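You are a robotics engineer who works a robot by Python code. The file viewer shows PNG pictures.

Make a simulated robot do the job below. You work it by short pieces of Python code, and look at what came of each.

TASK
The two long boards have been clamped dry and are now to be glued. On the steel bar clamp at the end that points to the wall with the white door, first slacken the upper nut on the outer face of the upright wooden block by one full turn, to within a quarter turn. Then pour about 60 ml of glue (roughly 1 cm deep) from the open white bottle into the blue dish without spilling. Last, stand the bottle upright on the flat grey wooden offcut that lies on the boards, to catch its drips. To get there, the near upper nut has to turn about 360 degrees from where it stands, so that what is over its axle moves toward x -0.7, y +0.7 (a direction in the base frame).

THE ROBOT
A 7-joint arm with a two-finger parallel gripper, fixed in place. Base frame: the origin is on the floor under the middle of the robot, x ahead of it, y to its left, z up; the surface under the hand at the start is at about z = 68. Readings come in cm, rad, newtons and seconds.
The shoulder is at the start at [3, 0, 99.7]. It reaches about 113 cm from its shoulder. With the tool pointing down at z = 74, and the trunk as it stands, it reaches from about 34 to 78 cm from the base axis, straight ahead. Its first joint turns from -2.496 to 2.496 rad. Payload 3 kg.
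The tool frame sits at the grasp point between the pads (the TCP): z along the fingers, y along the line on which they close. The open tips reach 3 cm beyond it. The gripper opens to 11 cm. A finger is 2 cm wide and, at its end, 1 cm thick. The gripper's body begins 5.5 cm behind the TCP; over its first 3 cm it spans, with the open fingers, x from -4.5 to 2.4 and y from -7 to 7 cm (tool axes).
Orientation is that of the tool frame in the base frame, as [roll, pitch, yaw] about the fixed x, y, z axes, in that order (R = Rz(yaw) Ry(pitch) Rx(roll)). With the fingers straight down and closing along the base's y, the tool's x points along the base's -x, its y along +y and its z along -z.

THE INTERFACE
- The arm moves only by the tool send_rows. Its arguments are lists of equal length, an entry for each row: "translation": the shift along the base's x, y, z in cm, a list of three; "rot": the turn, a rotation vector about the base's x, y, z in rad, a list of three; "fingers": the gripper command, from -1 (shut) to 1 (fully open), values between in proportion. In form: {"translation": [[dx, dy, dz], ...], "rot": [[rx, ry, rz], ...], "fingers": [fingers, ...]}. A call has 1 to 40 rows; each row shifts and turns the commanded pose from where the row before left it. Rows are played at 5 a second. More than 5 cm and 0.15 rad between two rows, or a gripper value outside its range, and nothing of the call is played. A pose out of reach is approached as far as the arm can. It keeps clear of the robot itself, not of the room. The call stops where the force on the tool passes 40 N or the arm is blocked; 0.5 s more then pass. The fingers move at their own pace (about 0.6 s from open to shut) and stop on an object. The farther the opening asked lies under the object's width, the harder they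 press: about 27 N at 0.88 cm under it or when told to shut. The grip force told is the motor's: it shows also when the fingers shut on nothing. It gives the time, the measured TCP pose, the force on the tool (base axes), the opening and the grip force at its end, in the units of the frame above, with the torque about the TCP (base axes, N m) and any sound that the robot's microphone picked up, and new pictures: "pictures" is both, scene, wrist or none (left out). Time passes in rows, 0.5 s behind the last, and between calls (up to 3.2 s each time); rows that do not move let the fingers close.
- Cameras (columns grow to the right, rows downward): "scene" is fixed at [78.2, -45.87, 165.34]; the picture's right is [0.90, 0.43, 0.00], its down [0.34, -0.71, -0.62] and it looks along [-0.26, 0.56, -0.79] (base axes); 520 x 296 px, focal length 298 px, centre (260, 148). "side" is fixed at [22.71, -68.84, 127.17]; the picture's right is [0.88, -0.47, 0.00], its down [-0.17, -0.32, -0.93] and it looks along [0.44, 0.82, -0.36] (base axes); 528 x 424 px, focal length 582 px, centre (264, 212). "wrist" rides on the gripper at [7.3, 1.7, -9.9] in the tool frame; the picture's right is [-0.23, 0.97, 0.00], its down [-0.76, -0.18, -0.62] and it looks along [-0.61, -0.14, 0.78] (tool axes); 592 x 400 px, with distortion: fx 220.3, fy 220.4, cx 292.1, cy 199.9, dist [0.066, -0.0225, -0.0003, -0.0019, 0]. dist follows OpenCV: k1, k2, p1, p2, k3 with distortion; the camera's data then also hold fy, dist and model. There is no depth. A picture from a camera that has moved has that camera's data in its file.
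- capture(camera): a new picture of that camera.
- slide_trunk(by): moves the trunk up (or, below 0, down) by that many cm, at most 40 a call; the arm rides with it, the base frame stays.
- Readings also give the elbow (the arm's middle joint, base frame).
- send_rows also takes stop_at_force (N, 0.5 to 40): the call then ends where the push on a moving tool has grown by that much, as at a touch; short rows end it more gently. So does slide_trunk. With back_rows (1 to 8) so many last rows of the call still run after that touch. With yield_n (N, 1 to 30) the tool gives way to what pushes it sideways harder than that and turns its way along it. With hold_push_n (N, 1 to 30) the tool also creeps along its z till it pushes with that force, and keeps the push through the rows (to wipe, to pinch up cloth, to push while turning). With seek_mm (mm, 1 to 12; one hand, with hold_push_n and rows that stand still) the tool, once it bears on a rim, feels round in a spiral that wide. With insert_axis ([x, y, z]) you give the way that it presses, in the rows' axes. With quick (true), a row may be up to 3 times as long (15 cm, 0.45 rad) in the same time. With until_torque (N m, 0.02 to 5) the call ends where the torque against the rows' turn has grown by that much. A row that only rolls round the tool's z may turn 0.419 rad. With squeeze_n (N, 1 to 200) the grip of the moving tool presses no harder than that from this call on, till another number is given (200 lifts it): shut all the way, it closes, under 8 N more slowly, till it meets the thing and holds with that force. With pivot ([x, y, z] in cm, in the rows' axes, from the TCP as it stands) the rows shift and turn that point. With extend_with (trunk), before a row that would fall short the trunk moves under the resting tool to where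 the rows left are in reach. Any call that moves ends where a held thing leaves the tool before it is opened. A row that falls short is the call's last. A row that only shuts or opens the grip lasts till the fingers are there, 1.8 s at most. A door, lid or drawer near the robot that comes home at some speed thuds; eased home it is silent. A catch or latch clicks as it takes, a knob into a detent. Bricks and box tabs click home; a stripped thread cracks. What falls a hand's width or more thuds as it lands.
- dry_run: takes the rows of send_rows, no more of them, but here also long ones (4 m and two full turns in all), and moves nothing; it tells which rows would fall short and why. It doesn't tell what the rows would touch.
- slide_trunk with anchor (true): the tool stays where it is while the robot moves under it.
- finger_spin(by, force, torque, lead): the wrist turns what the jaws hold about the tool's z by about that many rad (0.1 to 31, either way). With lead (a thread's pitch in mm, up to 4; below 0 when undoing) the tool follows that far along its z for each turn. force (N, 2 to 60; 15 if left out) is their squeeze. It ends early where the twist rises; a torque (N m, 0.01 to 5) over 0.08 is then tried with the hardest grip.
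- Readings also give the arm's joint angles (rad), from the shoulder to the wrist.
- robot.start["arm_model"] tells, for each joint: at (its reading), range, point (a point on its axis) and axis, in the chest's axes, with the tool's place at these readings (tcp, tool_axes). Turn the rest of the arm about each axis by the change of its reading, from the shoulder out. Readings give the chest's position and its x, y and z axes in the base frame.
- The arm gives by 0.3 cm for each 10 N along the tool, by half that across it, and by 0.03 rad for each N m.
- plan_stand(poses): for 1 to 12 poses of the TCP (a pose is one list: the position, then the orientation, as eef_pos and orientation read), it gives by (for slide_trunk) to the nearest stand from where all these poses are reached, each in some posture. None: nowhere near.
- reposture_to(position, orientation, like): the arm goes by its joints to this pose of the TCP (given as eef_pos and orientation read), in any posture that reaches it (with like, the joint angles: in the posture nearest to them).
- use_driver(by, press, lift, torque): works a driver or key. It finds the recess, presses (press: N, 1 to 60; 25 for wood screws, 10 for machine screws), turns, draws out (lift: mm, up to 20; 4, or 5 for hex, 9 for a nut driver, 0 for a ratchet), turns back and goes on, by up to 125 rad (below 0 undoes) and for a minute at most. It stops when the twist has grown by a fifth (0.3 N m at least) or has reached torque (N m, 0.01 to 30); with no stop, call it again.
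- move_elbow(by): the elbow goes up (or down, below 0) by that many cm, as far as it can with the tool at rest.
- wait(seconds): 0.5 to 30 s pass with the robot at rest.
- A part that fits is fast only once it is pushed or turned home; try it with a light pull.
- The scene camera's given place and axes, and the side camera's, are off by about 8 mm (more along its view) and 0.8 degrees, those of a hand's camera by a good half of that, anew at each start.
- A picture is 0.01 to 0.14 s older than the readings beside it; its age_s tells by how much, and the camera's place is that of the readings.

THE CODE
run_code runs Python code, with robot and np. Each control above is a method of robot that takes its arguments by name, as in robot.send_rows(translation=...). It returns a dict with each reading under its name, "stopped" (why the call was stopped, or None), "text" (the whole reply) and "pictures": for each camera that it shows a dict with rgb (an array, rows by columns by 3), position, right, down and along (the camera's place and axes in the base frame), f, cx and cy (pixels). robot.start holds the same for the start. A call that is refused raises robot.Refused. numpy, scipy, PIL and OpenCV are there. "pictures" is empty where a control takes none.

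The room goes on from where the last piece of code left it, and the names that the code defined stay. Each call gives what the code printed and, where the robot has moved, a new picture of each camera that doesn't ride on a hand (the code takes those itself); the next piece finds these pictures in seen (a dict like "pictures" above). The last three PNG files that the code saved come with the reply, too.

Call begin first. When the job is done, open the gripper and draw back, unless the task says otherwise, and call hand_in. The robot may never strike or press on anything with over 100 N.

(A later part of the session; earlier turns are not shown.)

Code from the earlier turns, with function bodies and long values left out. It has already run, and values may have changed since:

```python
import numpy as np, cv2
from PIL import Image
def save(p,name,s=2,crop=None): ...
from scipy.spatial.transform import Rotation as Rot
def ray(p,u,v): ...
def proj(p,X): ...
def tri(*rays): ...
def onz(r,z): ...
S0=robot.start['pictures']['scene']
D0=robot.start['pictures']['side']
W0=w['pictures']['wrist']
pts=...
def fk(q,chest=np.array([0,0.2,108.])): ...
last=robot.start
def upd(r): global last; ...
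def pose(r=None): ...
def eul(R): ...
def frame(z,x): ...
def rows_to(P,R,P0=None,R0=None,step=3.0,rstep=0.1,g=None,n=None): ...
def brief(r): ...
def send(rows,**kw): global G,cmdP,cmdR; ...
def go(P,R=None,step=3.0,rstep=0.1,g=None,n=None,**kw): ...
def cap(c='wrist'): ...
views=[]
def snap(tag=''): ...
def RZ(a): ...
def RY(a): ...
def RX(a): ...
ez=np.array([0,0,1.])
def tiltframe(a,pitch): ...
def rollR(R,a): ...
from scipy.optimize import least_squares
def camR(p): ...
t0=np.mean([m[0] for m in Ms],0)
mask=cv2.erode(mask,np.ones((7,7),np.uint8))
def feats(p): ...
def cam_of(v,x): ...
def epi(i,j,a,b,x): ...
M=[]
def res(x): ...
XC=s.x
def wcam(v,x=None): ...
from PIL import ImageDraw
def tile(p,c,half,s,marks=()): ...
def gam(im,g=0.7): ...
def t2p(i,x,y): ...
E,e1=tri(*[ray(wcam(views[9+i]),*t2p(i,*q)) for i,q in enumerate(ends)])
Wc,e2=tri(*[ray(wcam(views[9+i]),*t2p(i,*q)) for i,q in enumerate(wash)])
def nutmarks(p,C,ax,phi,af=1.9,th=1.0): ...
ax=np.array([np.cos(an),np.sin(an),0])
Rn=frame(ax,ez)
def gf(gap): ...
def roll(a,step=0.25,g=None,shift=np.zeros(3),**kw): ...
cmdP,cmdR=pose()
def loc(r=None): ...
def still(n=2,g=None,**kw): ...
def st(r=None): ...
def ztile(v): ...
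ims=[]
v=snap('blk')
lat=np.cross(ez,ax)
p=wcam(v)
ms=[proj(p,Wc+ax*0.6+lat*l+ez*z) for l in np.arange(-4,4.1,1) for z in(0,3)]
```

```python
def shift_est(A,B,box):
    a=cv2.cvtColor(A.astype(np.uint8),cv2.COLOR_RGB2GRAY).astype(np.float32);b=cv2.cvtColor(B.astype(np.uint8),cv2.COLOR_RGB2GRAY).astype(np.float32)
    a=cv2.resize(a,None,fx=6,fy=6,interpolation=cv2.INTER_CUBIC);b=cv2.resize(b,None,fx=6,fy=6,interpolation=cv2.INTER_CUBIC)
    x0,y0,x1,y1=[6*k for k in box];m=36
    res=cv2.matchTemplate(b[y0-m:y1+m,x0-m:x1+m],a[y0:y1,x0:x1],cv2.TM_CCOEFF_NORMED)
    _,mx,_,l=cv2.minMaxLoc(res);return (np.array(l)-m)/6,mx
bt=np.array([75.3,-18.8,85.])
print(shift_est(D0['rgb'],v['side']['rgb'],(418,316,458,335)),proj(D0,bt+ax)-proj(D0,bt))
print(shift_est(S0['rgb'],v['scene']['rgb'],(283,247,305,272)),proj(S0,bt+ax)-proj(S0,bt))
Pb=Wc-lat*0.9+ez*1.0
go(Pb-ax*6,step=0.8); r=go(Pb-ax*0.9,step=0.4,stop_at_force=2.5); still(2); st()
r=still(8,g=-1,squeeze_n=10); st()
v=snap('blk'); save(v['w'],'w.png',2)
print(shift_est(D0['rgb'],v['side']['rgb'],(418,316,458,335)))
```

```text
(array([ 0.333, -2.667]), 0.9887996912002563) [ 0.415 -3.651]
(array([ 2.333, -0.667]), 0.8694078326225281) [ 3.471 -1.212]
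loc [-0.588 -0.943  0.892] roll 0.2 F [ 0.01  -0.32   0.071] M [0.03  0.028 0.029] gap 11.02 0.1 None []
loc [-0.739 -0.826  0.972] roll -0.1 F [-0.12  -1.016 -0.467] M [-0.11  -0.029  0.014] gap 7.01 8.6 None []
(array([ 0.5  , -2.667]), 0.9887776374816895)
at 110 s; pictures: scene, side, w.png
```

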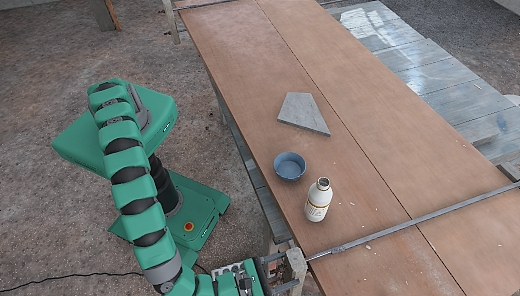

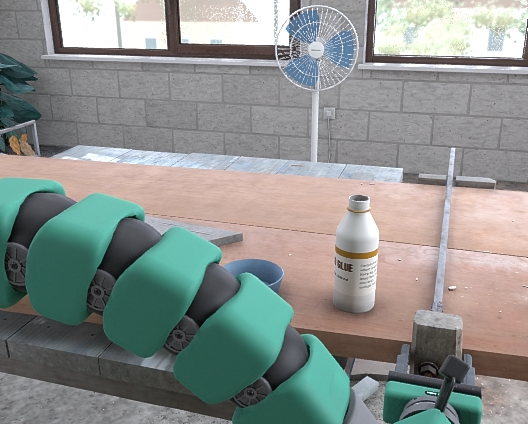

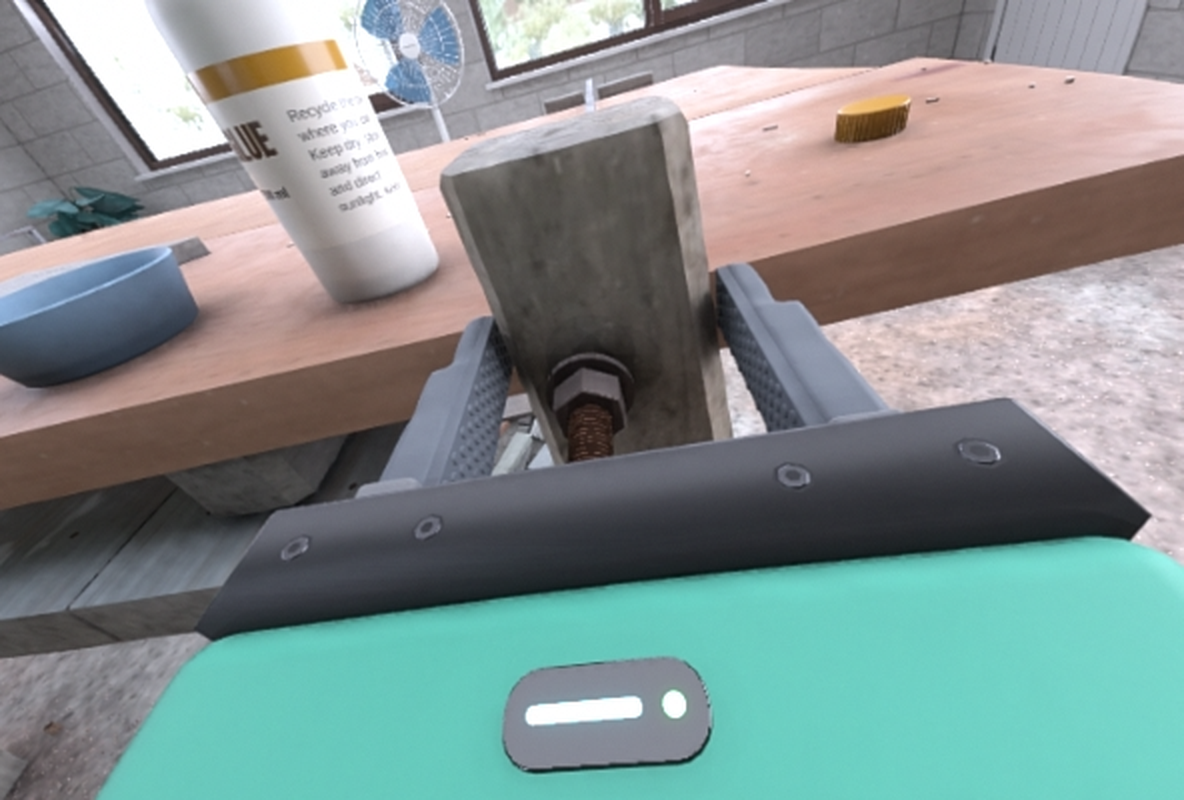

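```python
for k in range(6):
    sh,mx=shift_est(D0['rgb'],cap('side')['rgb'],(418,316,440,335)); d=-sh[1]/3.65
    print('left',d,mx)
    if d<0.1: break
    r=go(cmdP-ax*min(d,0.35),step=0.07,stop_at_force=6); st()
    if r['stopped']: break
print(shift_est(D0['rgb'],cap('side')['rgb'],(418,316,440,335)))
```

```text
left 0.684931506849315 0.9899765849113464
loc [-0.917 -0.78   0.922] roll -0.1 F [-0.2   -4.404  0.898] M [-0.01   0.054 -0.204] gap 6.99 8.6 None []
left 0.365296803652968 0.9911781549453735
loc [-1.232 -0.921  0.922] roll -0.2 F [ 0.    -3.173  2.904] M [-0.33  -0.097 -0.087] gap 6.99 8.6 None []
left 0.136986301369863 0.9903882741928101
loc [-1.494 -0.948  0.842] roll -0.0 F [0.8   0.629 0.367] M [-0.26  -0.04  -0.128] gap 6.97 8.0 None []
left -0.045662100456621 0.996042013168335
(array([1.167, 0.167]), 0.9960231184959412)
at 114 s; pictures: scene, side
```

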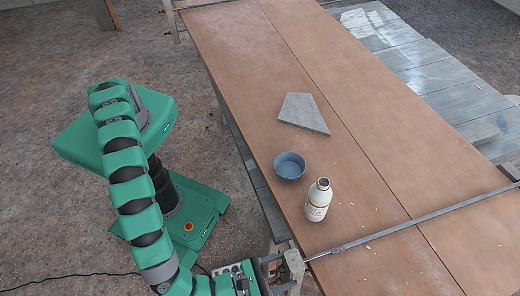

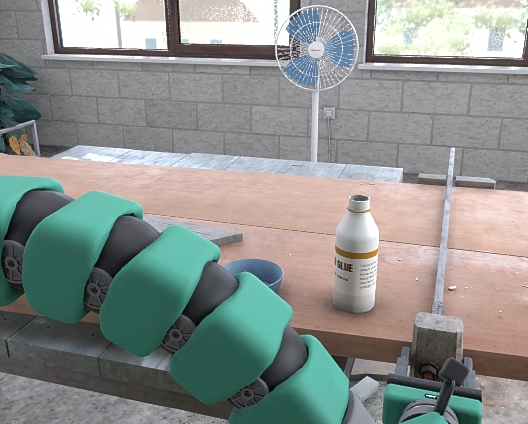

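```python
still(5,g=1,squeeze_n=200); st()
go(Wc-ax*7-lat*0.9+ez,step=0.8); go(Wc-ax*9,step=1); v=snap('after'); st()
print(shift_est(D0['rgb'],v['side']['rgb'],(418,316,440,335)))
save(np.hstack([D0['rgb'][290:424,390:510],v['side']['rgb'][290:424,390:510]]),'si.png',6)
save(v['w'],'w.png',2)
```

```text
loc [-1.199 -0.815  1.012] roll 0.2 F [-0.11   0.143  0.265] M [0.01  0.021 0.022] gap 10.98 0.1 None []
loc [-8.698 -0.066 -0.028] roll 0.1 F [ 0.51   0.283 -0.022] M [-0.02  -0.001  0.057] gap 10.98 0.1 None []
(array([1.   , 0.167]), 0.9961028099060059)
at 119 s; pictures: scene, side, si.png, w.png
```

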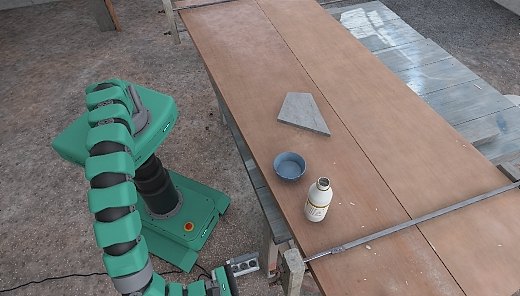

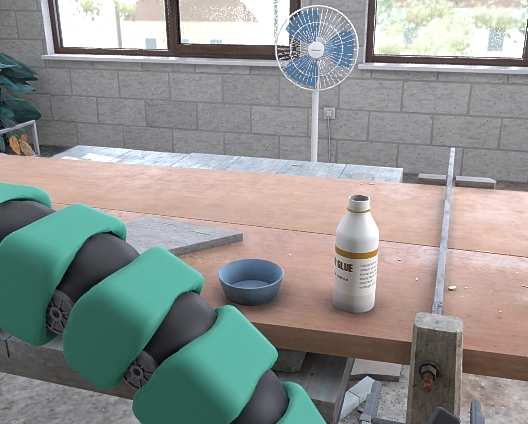

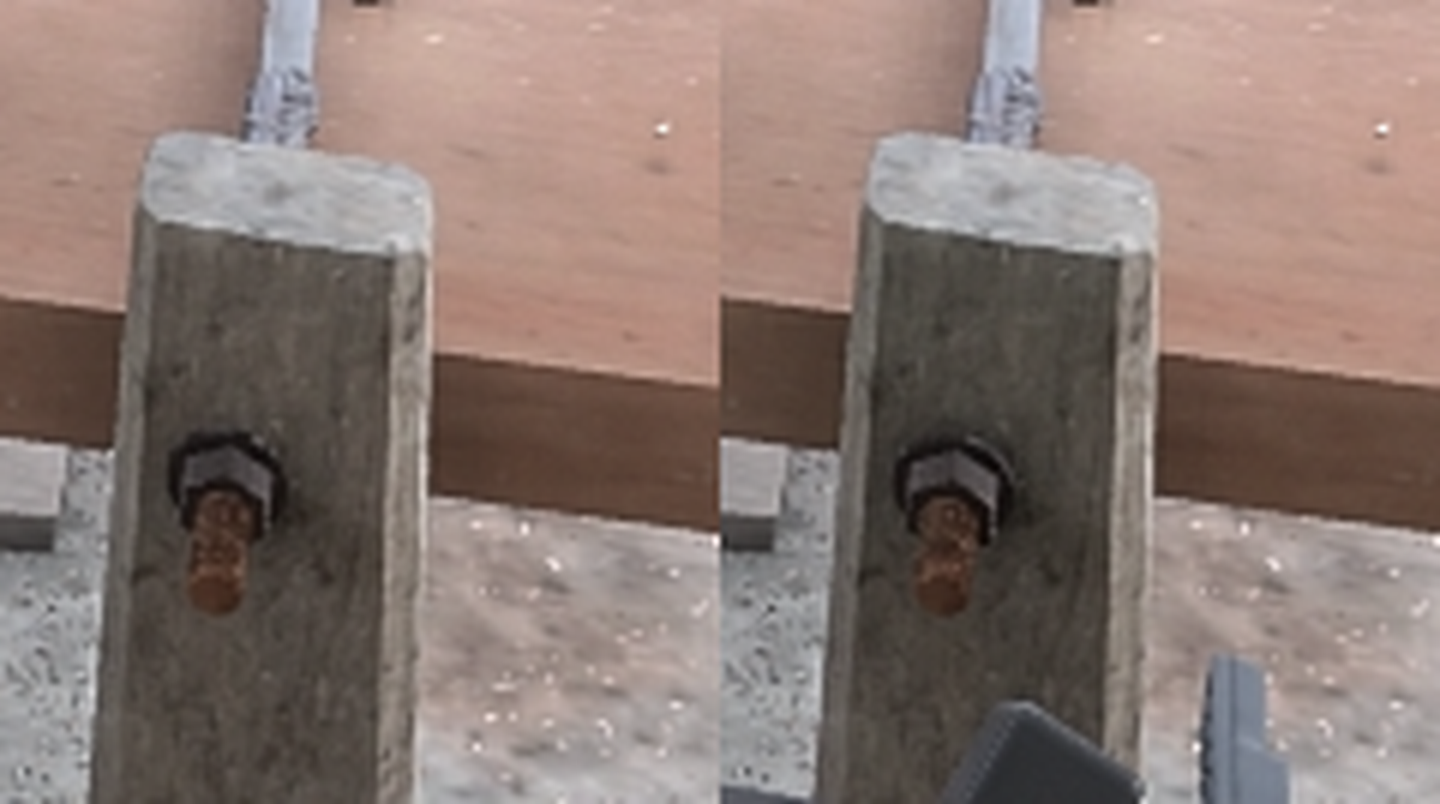

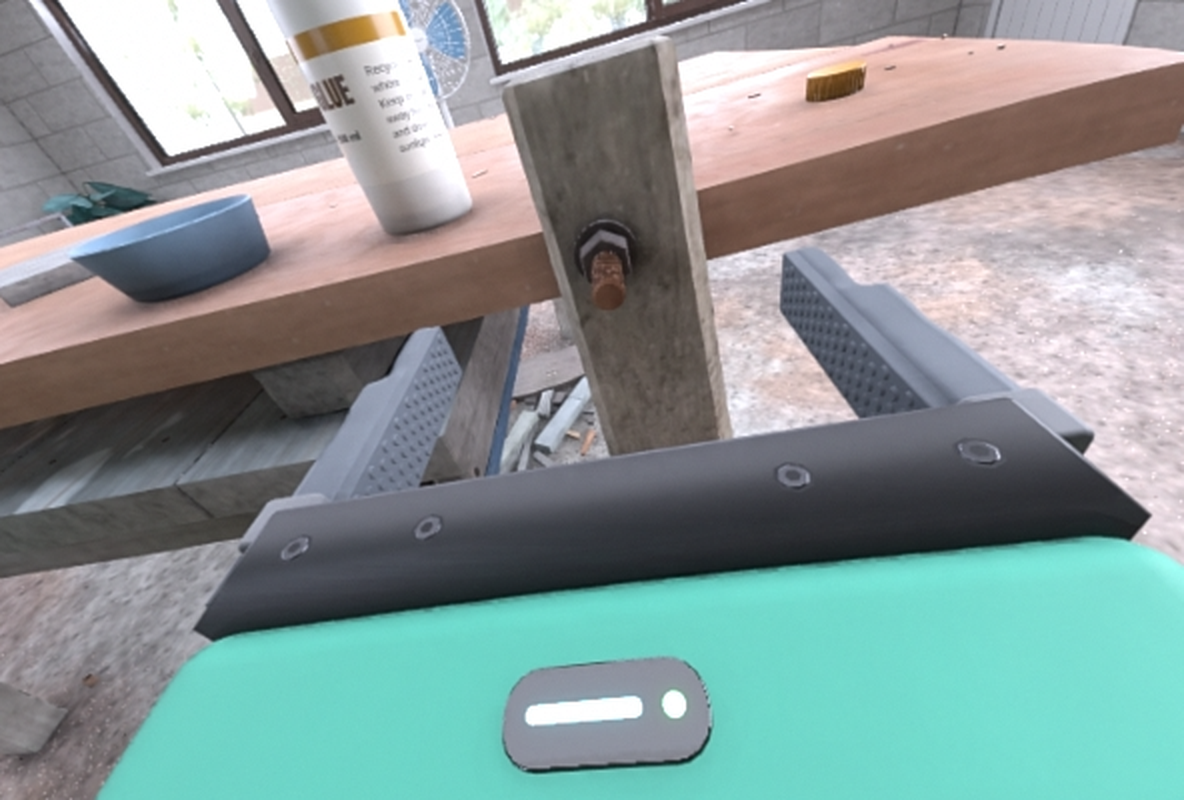

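```python
def projN(p,X):
    d=np.array(X,float)-p['position']; c=d@camR(p)
    x=c[:,0]/c[:,2];y=c[:,1]/c[:,2]
    if 'dist' in p:
        k1,k2,p1,p2,k3=p['dist'];r2=x*x+y*y;f=1+k1*r2+k2*r2*r2
        x,y=x*f+2*p1*x*y+p2*(r2+2*x*x),y*f+p1*(r2+2*y*y)+2*p2*x*y
        return np.c_[p['cx']+p['f']*x,p['cy']+p['fy']*y]
    return np.c_[p['cx']+p['f']*x,p['cy']+p['f']*y]
def circ(c,r,n=90,R=np.eye(3)):
    t=np.linspace(0,2*np.pi,n,endpoint=False);return np.array(c)+np.c_[r*np.cos(t),r*np.sin(t),0*t]@R.T
def bluecont(p,c,usemask=True):
    im=cv2.resize(p['rgb'].astype(np.float32),None,fx=4,fy=4,interpolation=cv2.INTER_CUBIC)
    b=((im[...,2]-im[...,0])/(im.sum(2)+1)>0.005).astype(np.uint8)
    if usemask: mk=cv2.resize(mask,None,fx=4,fy=4)>0; b&=mk
    else: mk=np.ones(b.shape,bool)
    b=cv2.morphologyEx(b,cv2.MORPH_OPEN,np.ones((9,9),np.uint8))
    n,l=cv2.connectedComponents(b);q=(proj(p,c)*4).astype(int)
    q=np.clip(q,2,[b.shape[1]-3,b.shape[0]-3])
    k=l[q[1],q[0]]
    if k==0: return None
    cs=max(cv2.findContours((l==k).astype(np.uint8),cv2.RETR_EXTERNAL,cv2.CHAIN_APPROX_NONE)[0],key=len)[:,0]
    mk=cv2.erode(mk.astype(np.uint8),np.ones((7,7),np.uint8),borderValue=0)
    cs=cs[mk[cs[:,1],cs[:,0]]>0]
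    return (cs[::6]+0.5)/4-0.5
def hulldist(P2,pts):
    h=cv2.convexHull(P2.astype(np.float32),returnPoints=False)[:,0];H=P2[h];Ed=np.roll(H,-1,0)-H
    N=np.c_[Ed[:,1],-Ed[:,0]];N/=np.linalg.norm(N,axis=1)[:,None]
    if ((H.mean(0)-H[0])@N[0])>0:N=-N
    return ((pts[:,None]-H[None])*N[None]).sum(2).max(1)
data=[]
for i in [0,1,3,4,7,9,15,16,len(views)-1]:
    p=wcam(views[i]);c=bluecont(p,[62.5,11.3,80])
    if c is not None: data.append((i,p,c))
def dres(x): return np.concatenate([hulldist(projN(p,np.vstack([circ([x[0],x[1],x[2]],x[3]),circ([x[0],x[1],x[4]],x[5])])),c) for i,p,c in data])
s=least_squares(dres,[62.5,11.3,81,5.5,77,4.3],loss='cauchy',f_scale=0.5);DX=s.x;print(DX,np.median(abs(s.fun)),[(i,len(c)) for i,p,c in data])
# board plane from matches
pts3=[]
for i,j,a,b in M:
    oi,Ri=cam_of(views[i],XC);oj,Rj=cam_of(views[j],XC)
    if np.linalg.norm(oi-oj)<7: continue
    for p,q in zip(a,b):
        da=Ri@np.r_[p,1];db=Rj@np.r_[q,1]
        X,e=tri((oi,da/np.linalg.norm(da)),(oj,db/np.linalg.norm(db)))
        if e[0]<0.08 and np.degrees(np.arccos(da@db/np.linalg.norm(da)/np.linalg.norm(db)))>12: pts3.append(X)
pts3=np.array(pts3);sel=(pts3[:,2]>75)&(pts3[:,2]<80)&((pts3-Wc)@ax>7)
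print(np.histogram(pts3[sel,2],np.arange(75,80,0.2)))
print(pts3[sel][::3])
```

```text
[62.524 11.388 82.143  5.617 78.118  4.289] 0.9069280021982089 [(0, 152), (1, 180), (3, 114), (4, 162), (7, 126), (9, 670), (15, 202), (16, 181), (38, 201)]
(array([0, 0, 0, 0, 0, 0, 0, 0, 1, 0, 0, 0, 0, 0, 0, 0, 4, 3, 0, 0, 0, 0,
       0, 0]), array([75. , 75.2, 75.4, 75.6, 75.8, 76. , 76.2, 76.4, 76.6, 76.8, 77. ,
       77.2, 77.4, 77.6, 77.8, 78. , 78.2, 78.4, 78.6, 78.8, 79. , 79.2,
       79.4, 79.6, 79.8]))
[[69.886 12.336 76.626]
 [62.713 27.121 78.384]
 [60.421 29.209 78.277]]
at 119 s; pictures: none, as the robot has not moved
```

```python
data=[d for d in data if d[0]!=9]
s=least_squares(dres,DX,loss='cauchy',f_scale=0.5);DX=s.x;print(DX,np.median(abs(s.fun)))
def dishmarks(p): return list(projN(p,np.vstack([circ([DX[0],DX[1],DX[2]],DX[3],30),circ([DX[0],DX[1],DX[4]],DX[5],30)])))
T=[tile(wcam(views[i]),proj(wcam(views[i]),[DX[0],DX[1],80]),62,4,dishmarks(wcam(views[i])))[0] for i in [0,1,4,7,16,len(views)-1]]
Image.fromarray(np.vstack([np.hstack(T[:3]),np.hstack(T[3:])])).save('z.png')
save(views[5]['w'],'w.png',5,(330,0,592,180))
save(views[0]['w'],'w2.png',6,(190,110,370,240))
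```

```text
[62.525 11.387 82.13   5.618 78.103  4.257] 0.47405041463021347
at 119 s; pictures: z.png, w.png, w2.png
```

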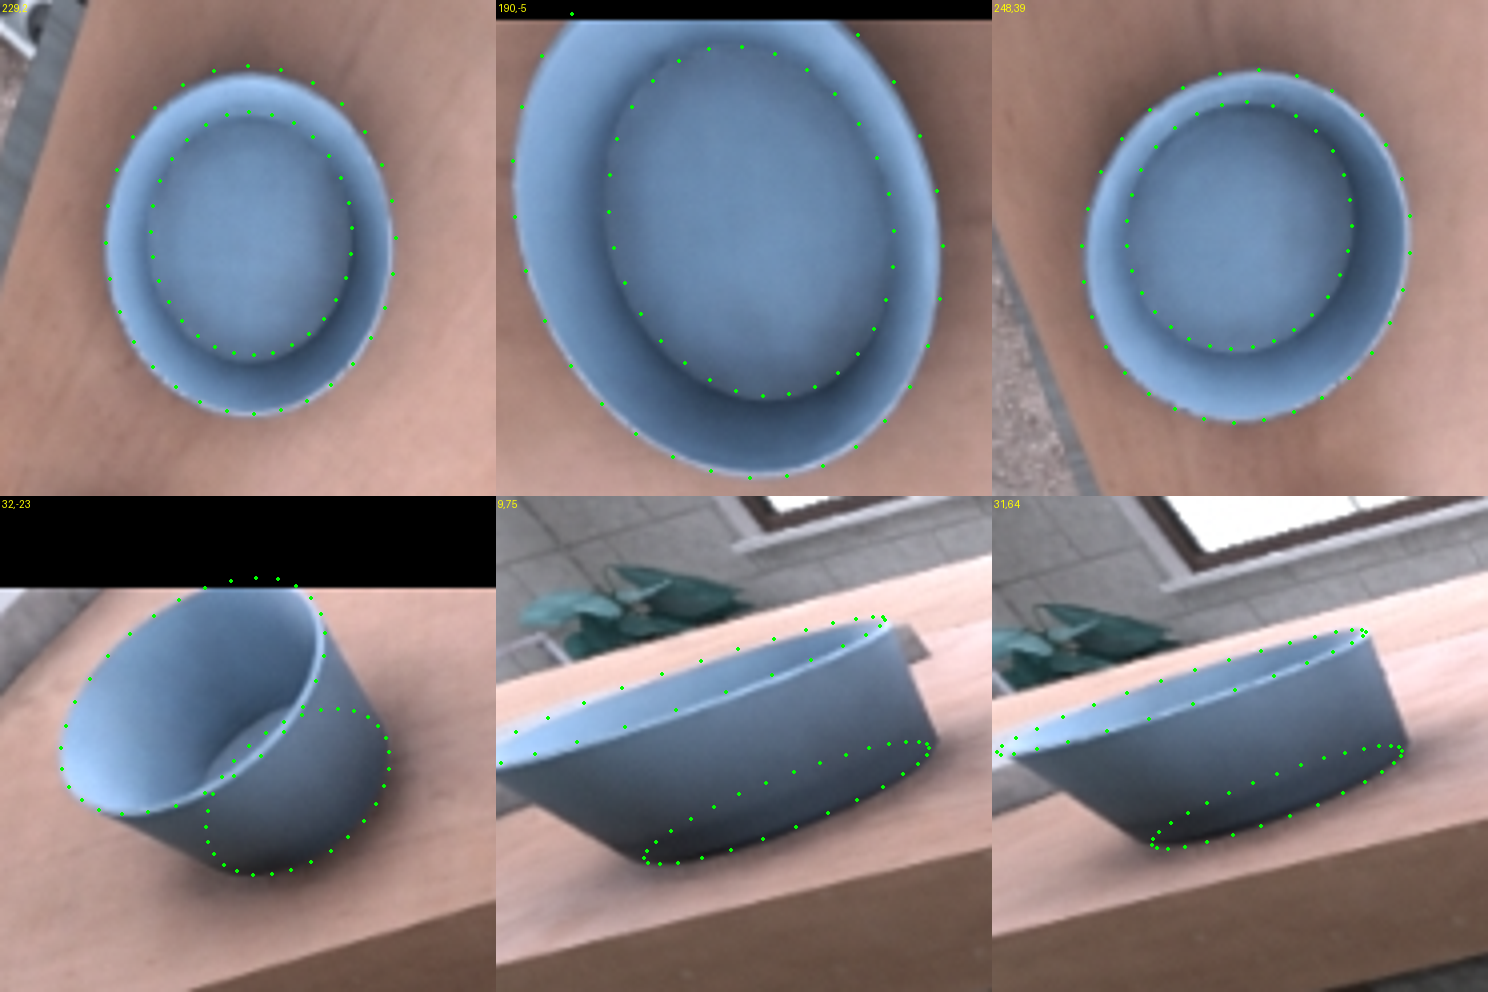

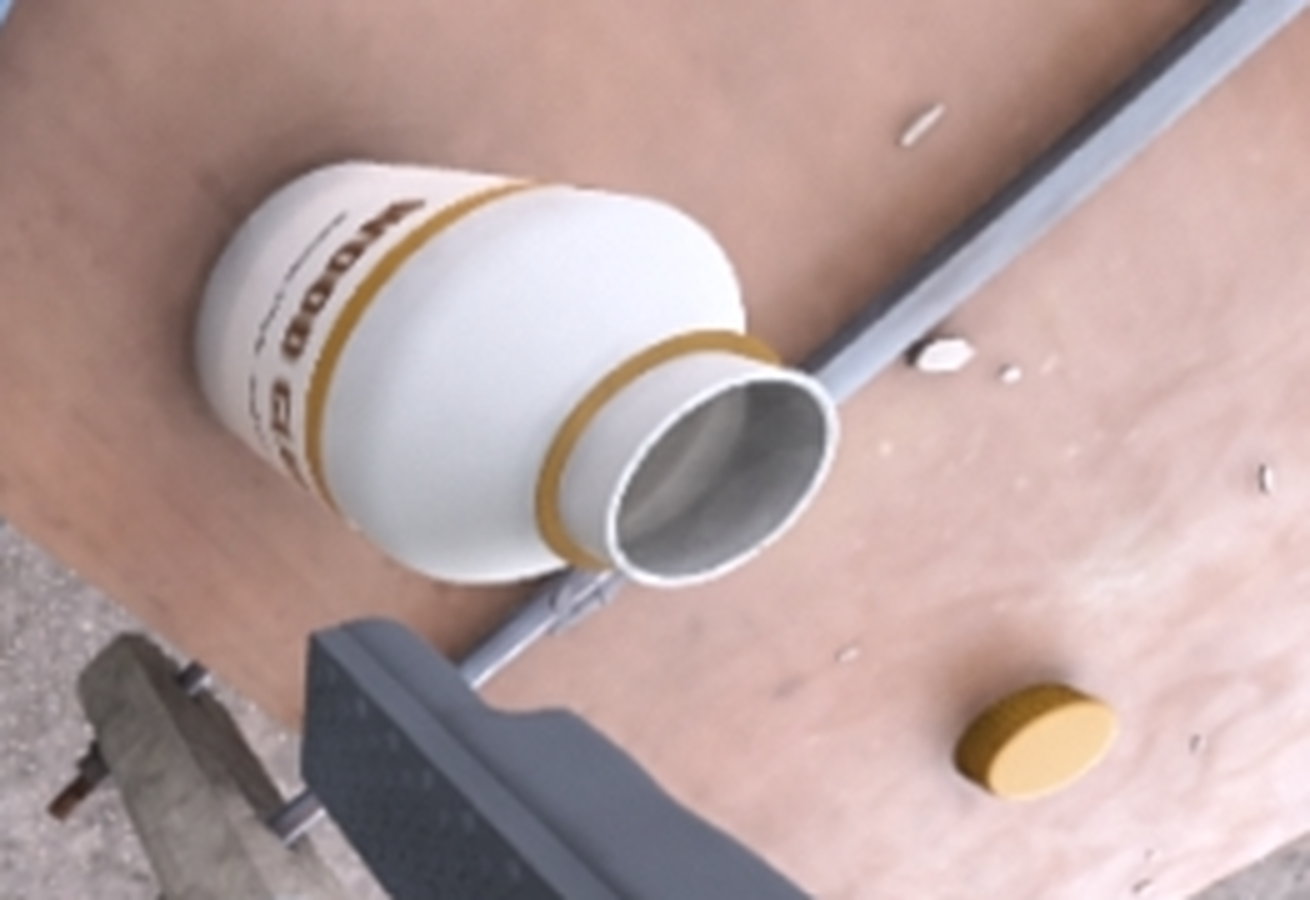

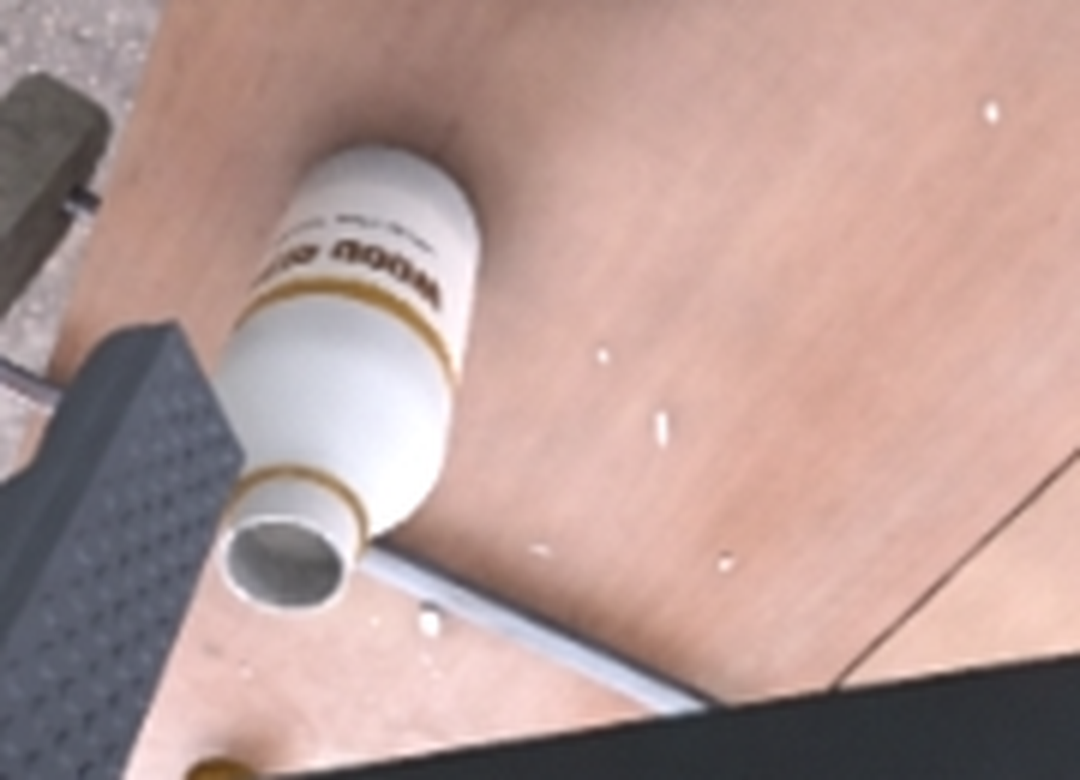

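```python
def cp(pts,o,s): return np.array(pts,float)/s-0.5+np.array(o)
m5=cp([(838,420),(800,370),(760,368),(700,393),(640,455),(608,530),(625,575),(670,588),(740,565),(800,510),(830,460)],(330,0),5)
m0=cp([(220,555),(235,522),(280,512),(335,535),(352,570),(335,600),(295,612),(245,595)],(190,110),6)
def mres(x): return np.concatenate([hulldist(projN(wcam(views[i]),circ(x[:3],x[3])),c) for i,c in[(5,m5),(0,m0)]])
s=least_squares(mres,[75.7,-0.2,97,1.7]);MX=s.x;print('mouth',MX,np.abs(s.fun).max())
b5=cp([(195,330),(215,260),(270,195),(340,160),(450,170),(560,183),(240,425),(330,515)],(330,0),5)
b0=cp([(370,145),(440,165),(480,240),(465,340),(300,190),(260,280)],(190,110),6)
bl=cp([(275,20),(328,130),(378,218),(410,40),(443,130),(470,195),(420,230)],(0,0),2)
def bres(x): return np.concatenate([hulldist(projN(wcam(views[i]),np.vstack([circ([x[0],x[1],x[3]],x[2]),circ([x[0],x[1],91.5],x[2])])),c) for i,c in[(5,b5),(0,b0),(len(views)-1,bl)]])
s=least_squares(bres,[75.7,-0.2,3.5,78.3]);BX=s.x;print('body',BX,np.abs(s.fun).max())
def vp(i,x,y): # from the 1.3x mosaic
    return ray(wcam(views[i]),(x-769.6*(i%2))/1.3-0.5,(y-520*(i//2))/1.3-0.5)
w0=wcam(dict(w=W0,P=pose(robot.start)[0],R=pose(robot.start)[1]))
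def sp(x,y): return ray(w0,x/2-.5,y/2-.5)
off={'A':tri(vp(1,1358,104),vp(2,474,715),vp(3,1277,550),sp(594,363)),
'B':tri(vp(0,549,114),vp(1,1199,254),vp(3,1293,774)),
'D':tri(vp(1,1452,188),vp(3,1502,521),sp(753,316)),
'C':tri(vp(3,1515,585),sp(786,383))}
for k in off: print(k,off[k])
chip1=tri(vp(0,462,167),vp(1,1110,228),vp(2,190,629),vp(4,555,1151));print(chip1)
chip2=tri(ray(wcam(views[5]),*cp((943,354),(330,0),5)),ray(wcam(views[0]),*cp((429,620),(190,110),6)),vp(1,851,213));print(chip2)
```

```text
mouth [75.534  0.321 97.46   1.559] 1.0881527123439318
body [75.973  0.103  3.379 78.406] 1.68119194913357
A (array([49.413, 31.74 , 79.845]), [0.11, 0.16, 0.05, 0.09])
B (array([70.939, 32.447, 80.056]), [0.07, 0.16, 0.2])
D (array([49.008, 48.832, 79.116]), [1.82, 2.74, 1.12])
C (array([56.652, 51.446, 79.711]), [0.01, 0.01])
(array([76.388, 21.532, 77.894]), [0.08, 0.05, 0.12, 0.08])
(array([93.68 , -4.008, 78.853]), [0.09, 0.16, 0.07])
at 119 s; pictures: none, as the robot has not moved
```

```python
import time
K3={'mouth':[75.6,0.25,97.45],'dishrim':[DX[0],DX[1],DX[2]],'offA':off['A'][0],'offB':off['B'][0]-[0,0,.15],'offC':off['C'][0],'boltend':E,'chip':chip2[0]-[0,0,.4]}
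def corr(p,x):
    q=dict(p);R=camR(p)@Rot.from_rotvec(x[3:]).as_matrix();q.update(position=p['position']+x[:3],right=R[:,0],down=R[:,1],along=R[:,2]);return q
P1=views[0]['P'];R1=views[0]['R']
extra={0:[(P1+R1@[0,-6,3],(294.5,123.5))],1:[(P1+R1@[0,-6,3],(273.1,118.8)),(P1+R1@[0,6,3],(237.4,106))]}
CF={}
for ci,(nm,p) in enumerate([('scene',S0),('side',D0)]):
    X=np.array([K3[k] for k in K3]+[e[0] for e in extra[ci]]);U=np.array([np.array(pts[k][ci])/3-0.5 for k in K3]+[e[1] for e in extra[ci]])
    s=least_squares(lambda x:np.r_[(projN(corr(p,x),X)-U).ravel()/0.5,x[:3]/0.8,x[3:]/0.014],np.zeros(6),loss='soft_l1');CF[nm]=s.x
    print(nm,s.x,(projN(corr(p,s.x),X)-U).round(1).tolist())
SC=corr(S0,CF['scene']);SD=corr(D0,CF['side'])
T=[]
for i in (0,1,2,3,4,5):
    v=views[i];c=proj(SD,v['P']+v['R']@[0,0,-9])
    T.append(tile(v['side'],c,100,3)[0]);print(i,tile(v['side'],c,100,3)[1])
Image.fromarray(np.vstack([np.hstack(T[:3]),np.hstack(T[3:])])).save('z.png')
```

```text
scene [ 0.104  0.84   1.504 -0.007 -0.002  0.011] [[0.1, -1.0], [0.2, -0.2], [-0.2, -0.2], [0.2, 0.1], [0.1, 0.5], [0.0, 3.3], [-0.6, -0.1], [0.1, -0.1]]
side [ 0.668  0.163 -0.255  0.011 -0.006  0.008] [[-2.3, -4.4], [0.1, -1.3], [-0.2, -0.4], [-0.5, -0.2], [1.3, 1.5], [1.0, 1.8], [-0.6, -0.0], [-0.0, 0.3], [0.7, 0.2]]
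0 (153, -68)
1 (127, 8)
2 (90, 16)
3 (124, 8)
4 (129, -10)
5 (180, -14)
at 119 s; pictures: z.png
```

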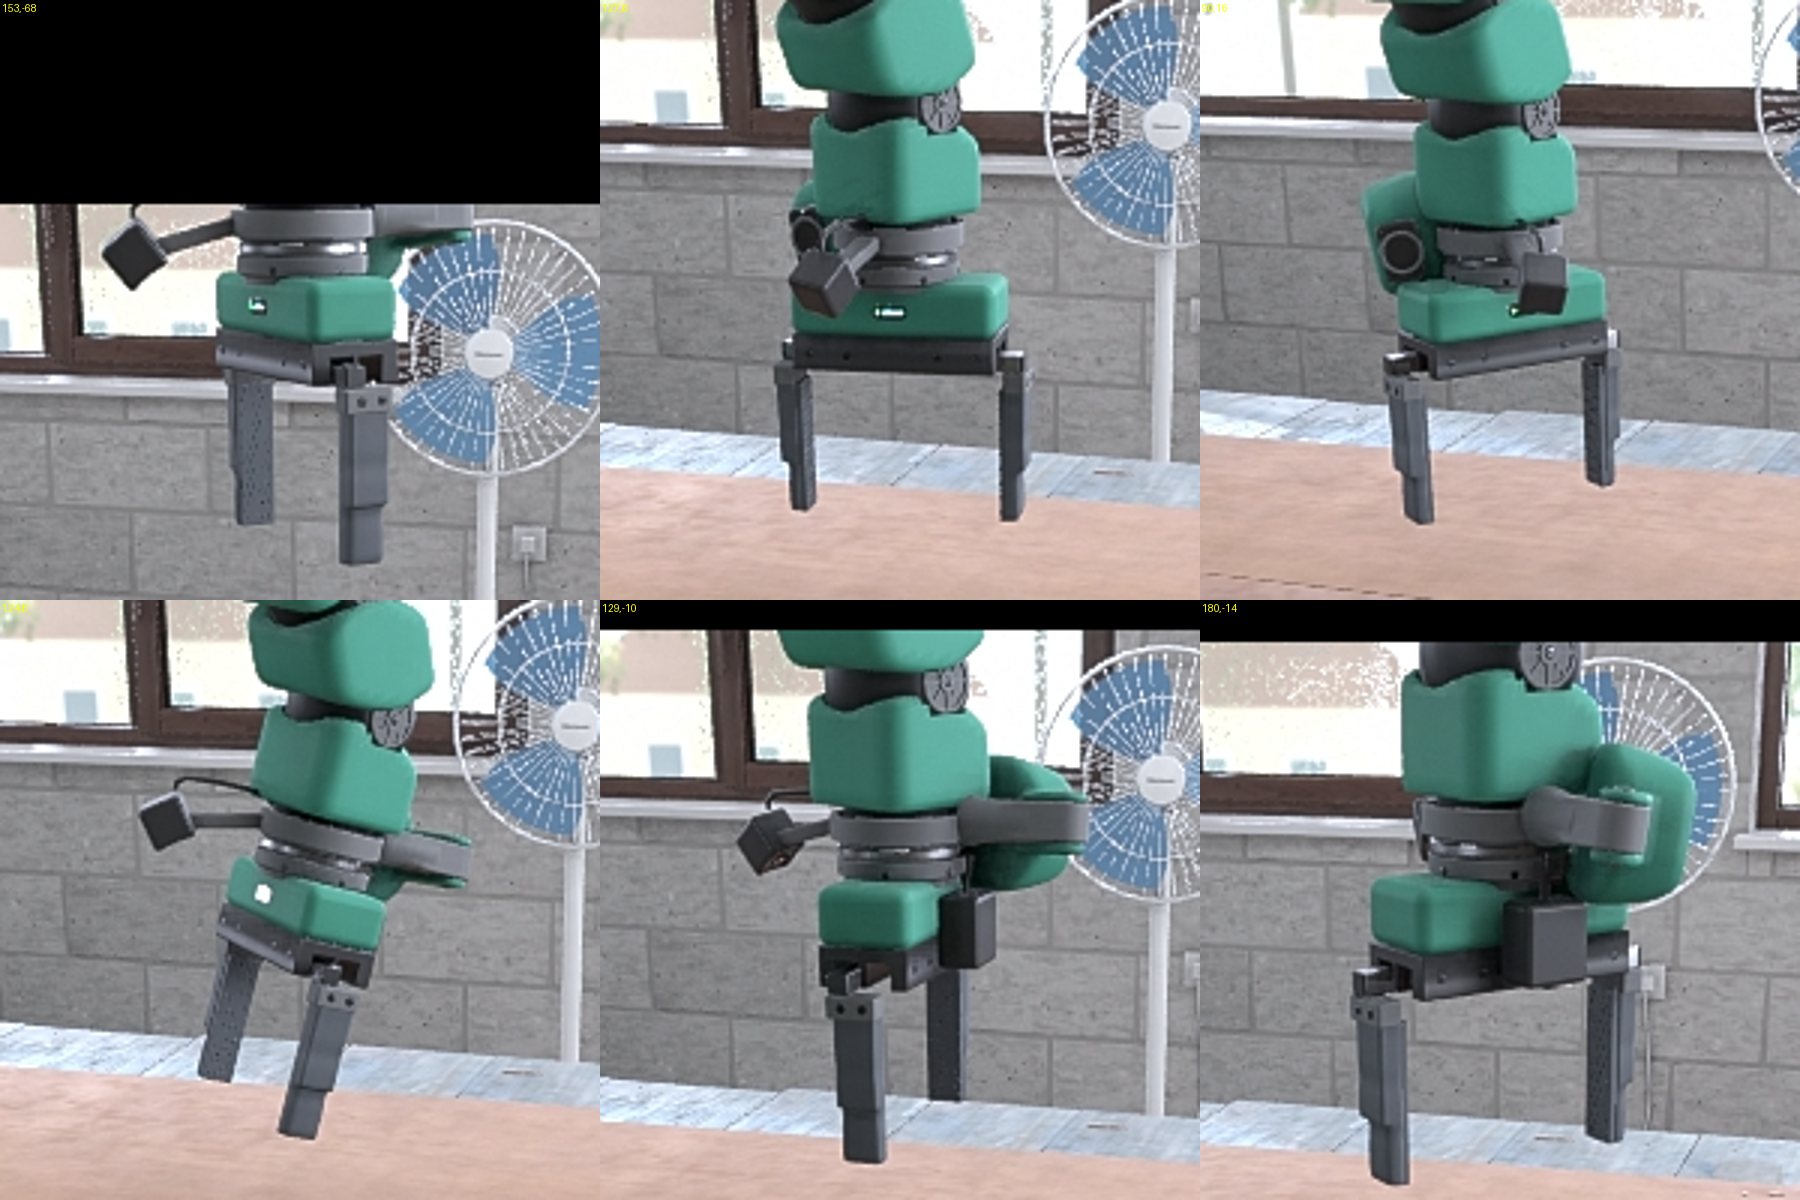

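```python
org={0:(153,-68),1:(127,8),2:(90,16),3:(124,8),4:(129,-10),5:(180,-14)}
def tr(i,x,y):
    u=org[i][0]+(x-600*(i%3))/3-.5;vv=org[i][1]+(y-600*(i//3))/3-.5
    o,d=ray(SD,u,vv);v=views[i];return v['R'].T@(o-v['P']),v['R'].T@d
print('bracket tip',tri(tr(3,455,862),tr(4,1072,822),tr(5,1628,826)))
print('housing centre',tri(tr(2,1398,235),tr(4,1020,822),tr(5,1632,822)))
print('lens',tri(tr(2,1400,252),tr(1,806,232)))
print('cam',tri(tr(0,133,255),tr(1,826,282),tr(2,1542,282),tr(3,166,822),tr(4,768,842)))
print('box',tri(tr(4,968,930),tr(5,1545,940)))
HM=[] # spheres: centre, radius
HM+=[((-8,0,-12.3),1.8),((-3.5,0,-7.3),1.8),((8.3,1.9,-11),2.2),((0,0,-16),5),((0,0,-24),5.5),((0,0,-30),5.5)]
HM+=[((-4,5.8,z),2.9) for z in(-10.5,-12.5,-14.3)]
HM+=[((x,y,z),0.8) for x in(-1.6,1.6) for y in(-5.4,5.4) for z in(-6.3,-9.5)]
T=[]
for i in range(6):
    v=views[i];im=Image.fromarray(v['side']['rgb'].astype(np.uint8)).crop((*org[i],org[i][0]+200,org[i][1]+200)).resize((600,600),Image.BICUBIC);d=ImageDraw.Draw(im)
    for c,rr in HM:
        X=v['P']+v['R']@np.array(c);q=(proj(SD,X)+.5-org[i])*3;rp=3*rr*582.5/((X-SD['position'])@SD['along'])
        d.ellipse([q[0]-rp,q[1]-rp,q[0]+rp,q[1]+rp],outline=(255,0,0))
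    T.append(np.array(im))
Image.fromarray(np.vstack([np.hstack(T[:3]),np.hstack(T[3:])])).save('z.png')
```

```text
bracket tip (array([ -8.853,   0.19 , -13.08 ]), [0.06, 0.07, 0.06])
housing centre (array([ -4.947,   3.692, -12.563]), [0.16, 0.09, 0.21])
lens (array([ -1.17 ,   5.518, -12.317]), [0.1, 0.1])
cam (array([  8.094,   1.785, -11.417]), [0.12, 0.08, 0.15, 0.02, 0.03])
box (array([-3.462, -0.008, -7.74 ]), [0.05, 0.05])
at 119 s; pictures: z.png
```

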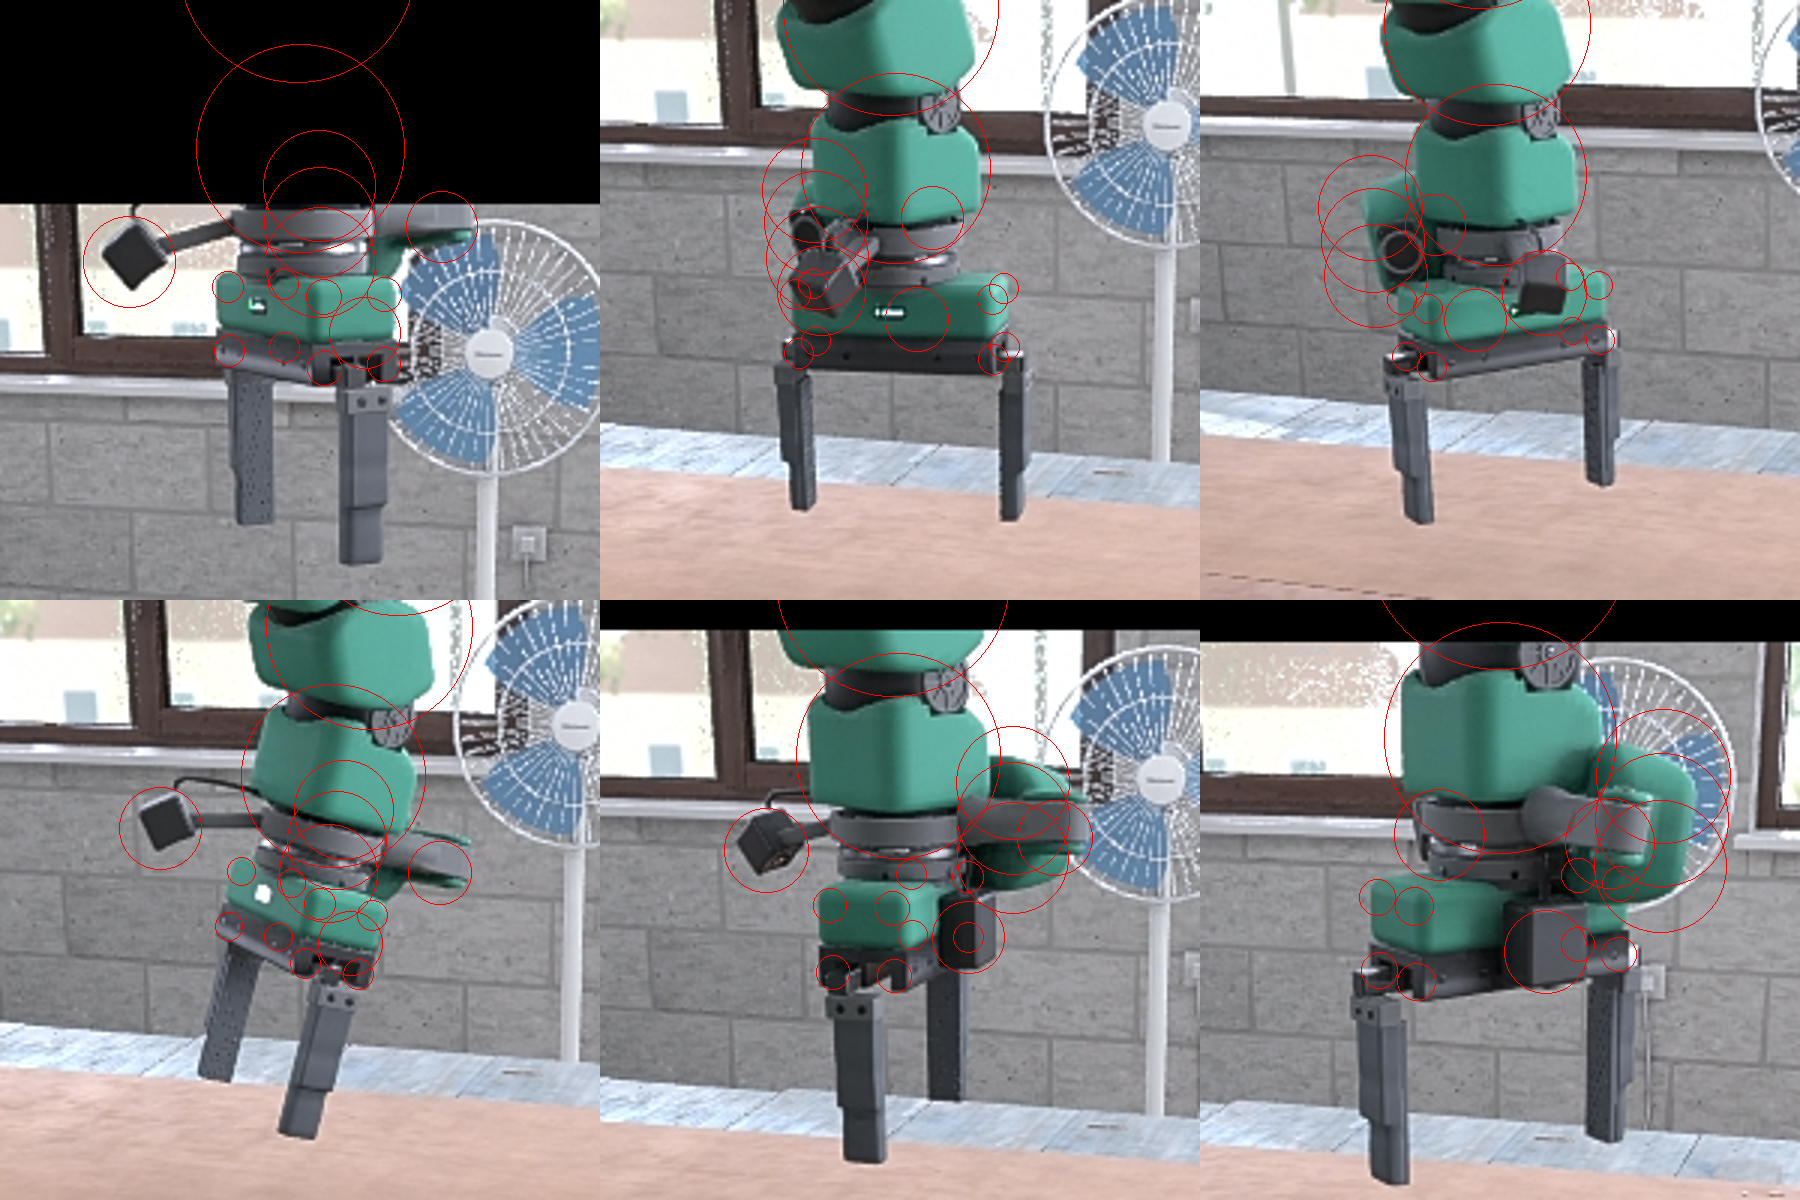

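```python
def hd(deg): return np.array([np.cos(np.radians(deg)),np.sin(np.radians(deg)),0])
def TF(h,p): return tiltframe(hd(h),np.radians(p))
def chain(poses,step=4,rstep=0.14):
    P0,R0_=cmdP,cmdR;out=dict(translation=[],rot=[],fingers=[]);idx=[]
    for P,R in poses:
        rw=rows_to(P,R,P0,R0_,step=step,rstep=rstep)
        for k in out: out[k]+=rw[k]
        P0,R0_=np.array(P,float),R;idx.append(len(out['rot']))
    return out,idx
def dry(poses,step=12,rstep=0.4):
    rw,idx=chain(poses,step,rstep);return robot.dry_run(**rw)['text'],idx
B0=np.array([75.75,0.2,78.15]);HB=19.3
Rl=TF(25,68);tc=t0+XC[:3]
Pl=B0+[0,0,38.5]-Rl@tc;print(Pl)
pl=[(Wc-ax*14+ez*4,TF(43.8,10)),([60,-26,106],TF(35,45)),(Pl+ez*2,Rl),(Pl,Rl)]
t=dry(pl);print(t)
if 'every row' in t[0]:
    for P,R in pl: r=go(P,R,step=2.5)
    v=snap('in');brief(last);p=wcam(v);print(p['position'])
    save(v['w'],'w.png',2)
    Image.fromarray(gam(tile(p,proj(p,B0+ez*HB),30,14)[0])).save('z.png')
```

```text
[ 72.85   -0.138 104.445]
('every row is in reach', [1, 3, 6, 7])
{'stopped': None, 'clock': 126.9, 'eef_pos': [73.23, 0.01, 104.4], 'orientation': [-3.138, -0.386, 0.436], 'wrist_force': [-0.2, 0.4, -0.2], 'moment': [0.0, 0.02, 0.0], 'finger_gap': 10.98, 'gripper_force': 0.0, 'joint angles': [0.784, 0.229, -0.459, 0.155, 0.864, 0.417, 2.594], 'elbow': [41.52, -2.58, 130.36]}
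[ 76.125   0.303 116.607]
at 127 s; pictures: scene, side, w.png, z.png
```

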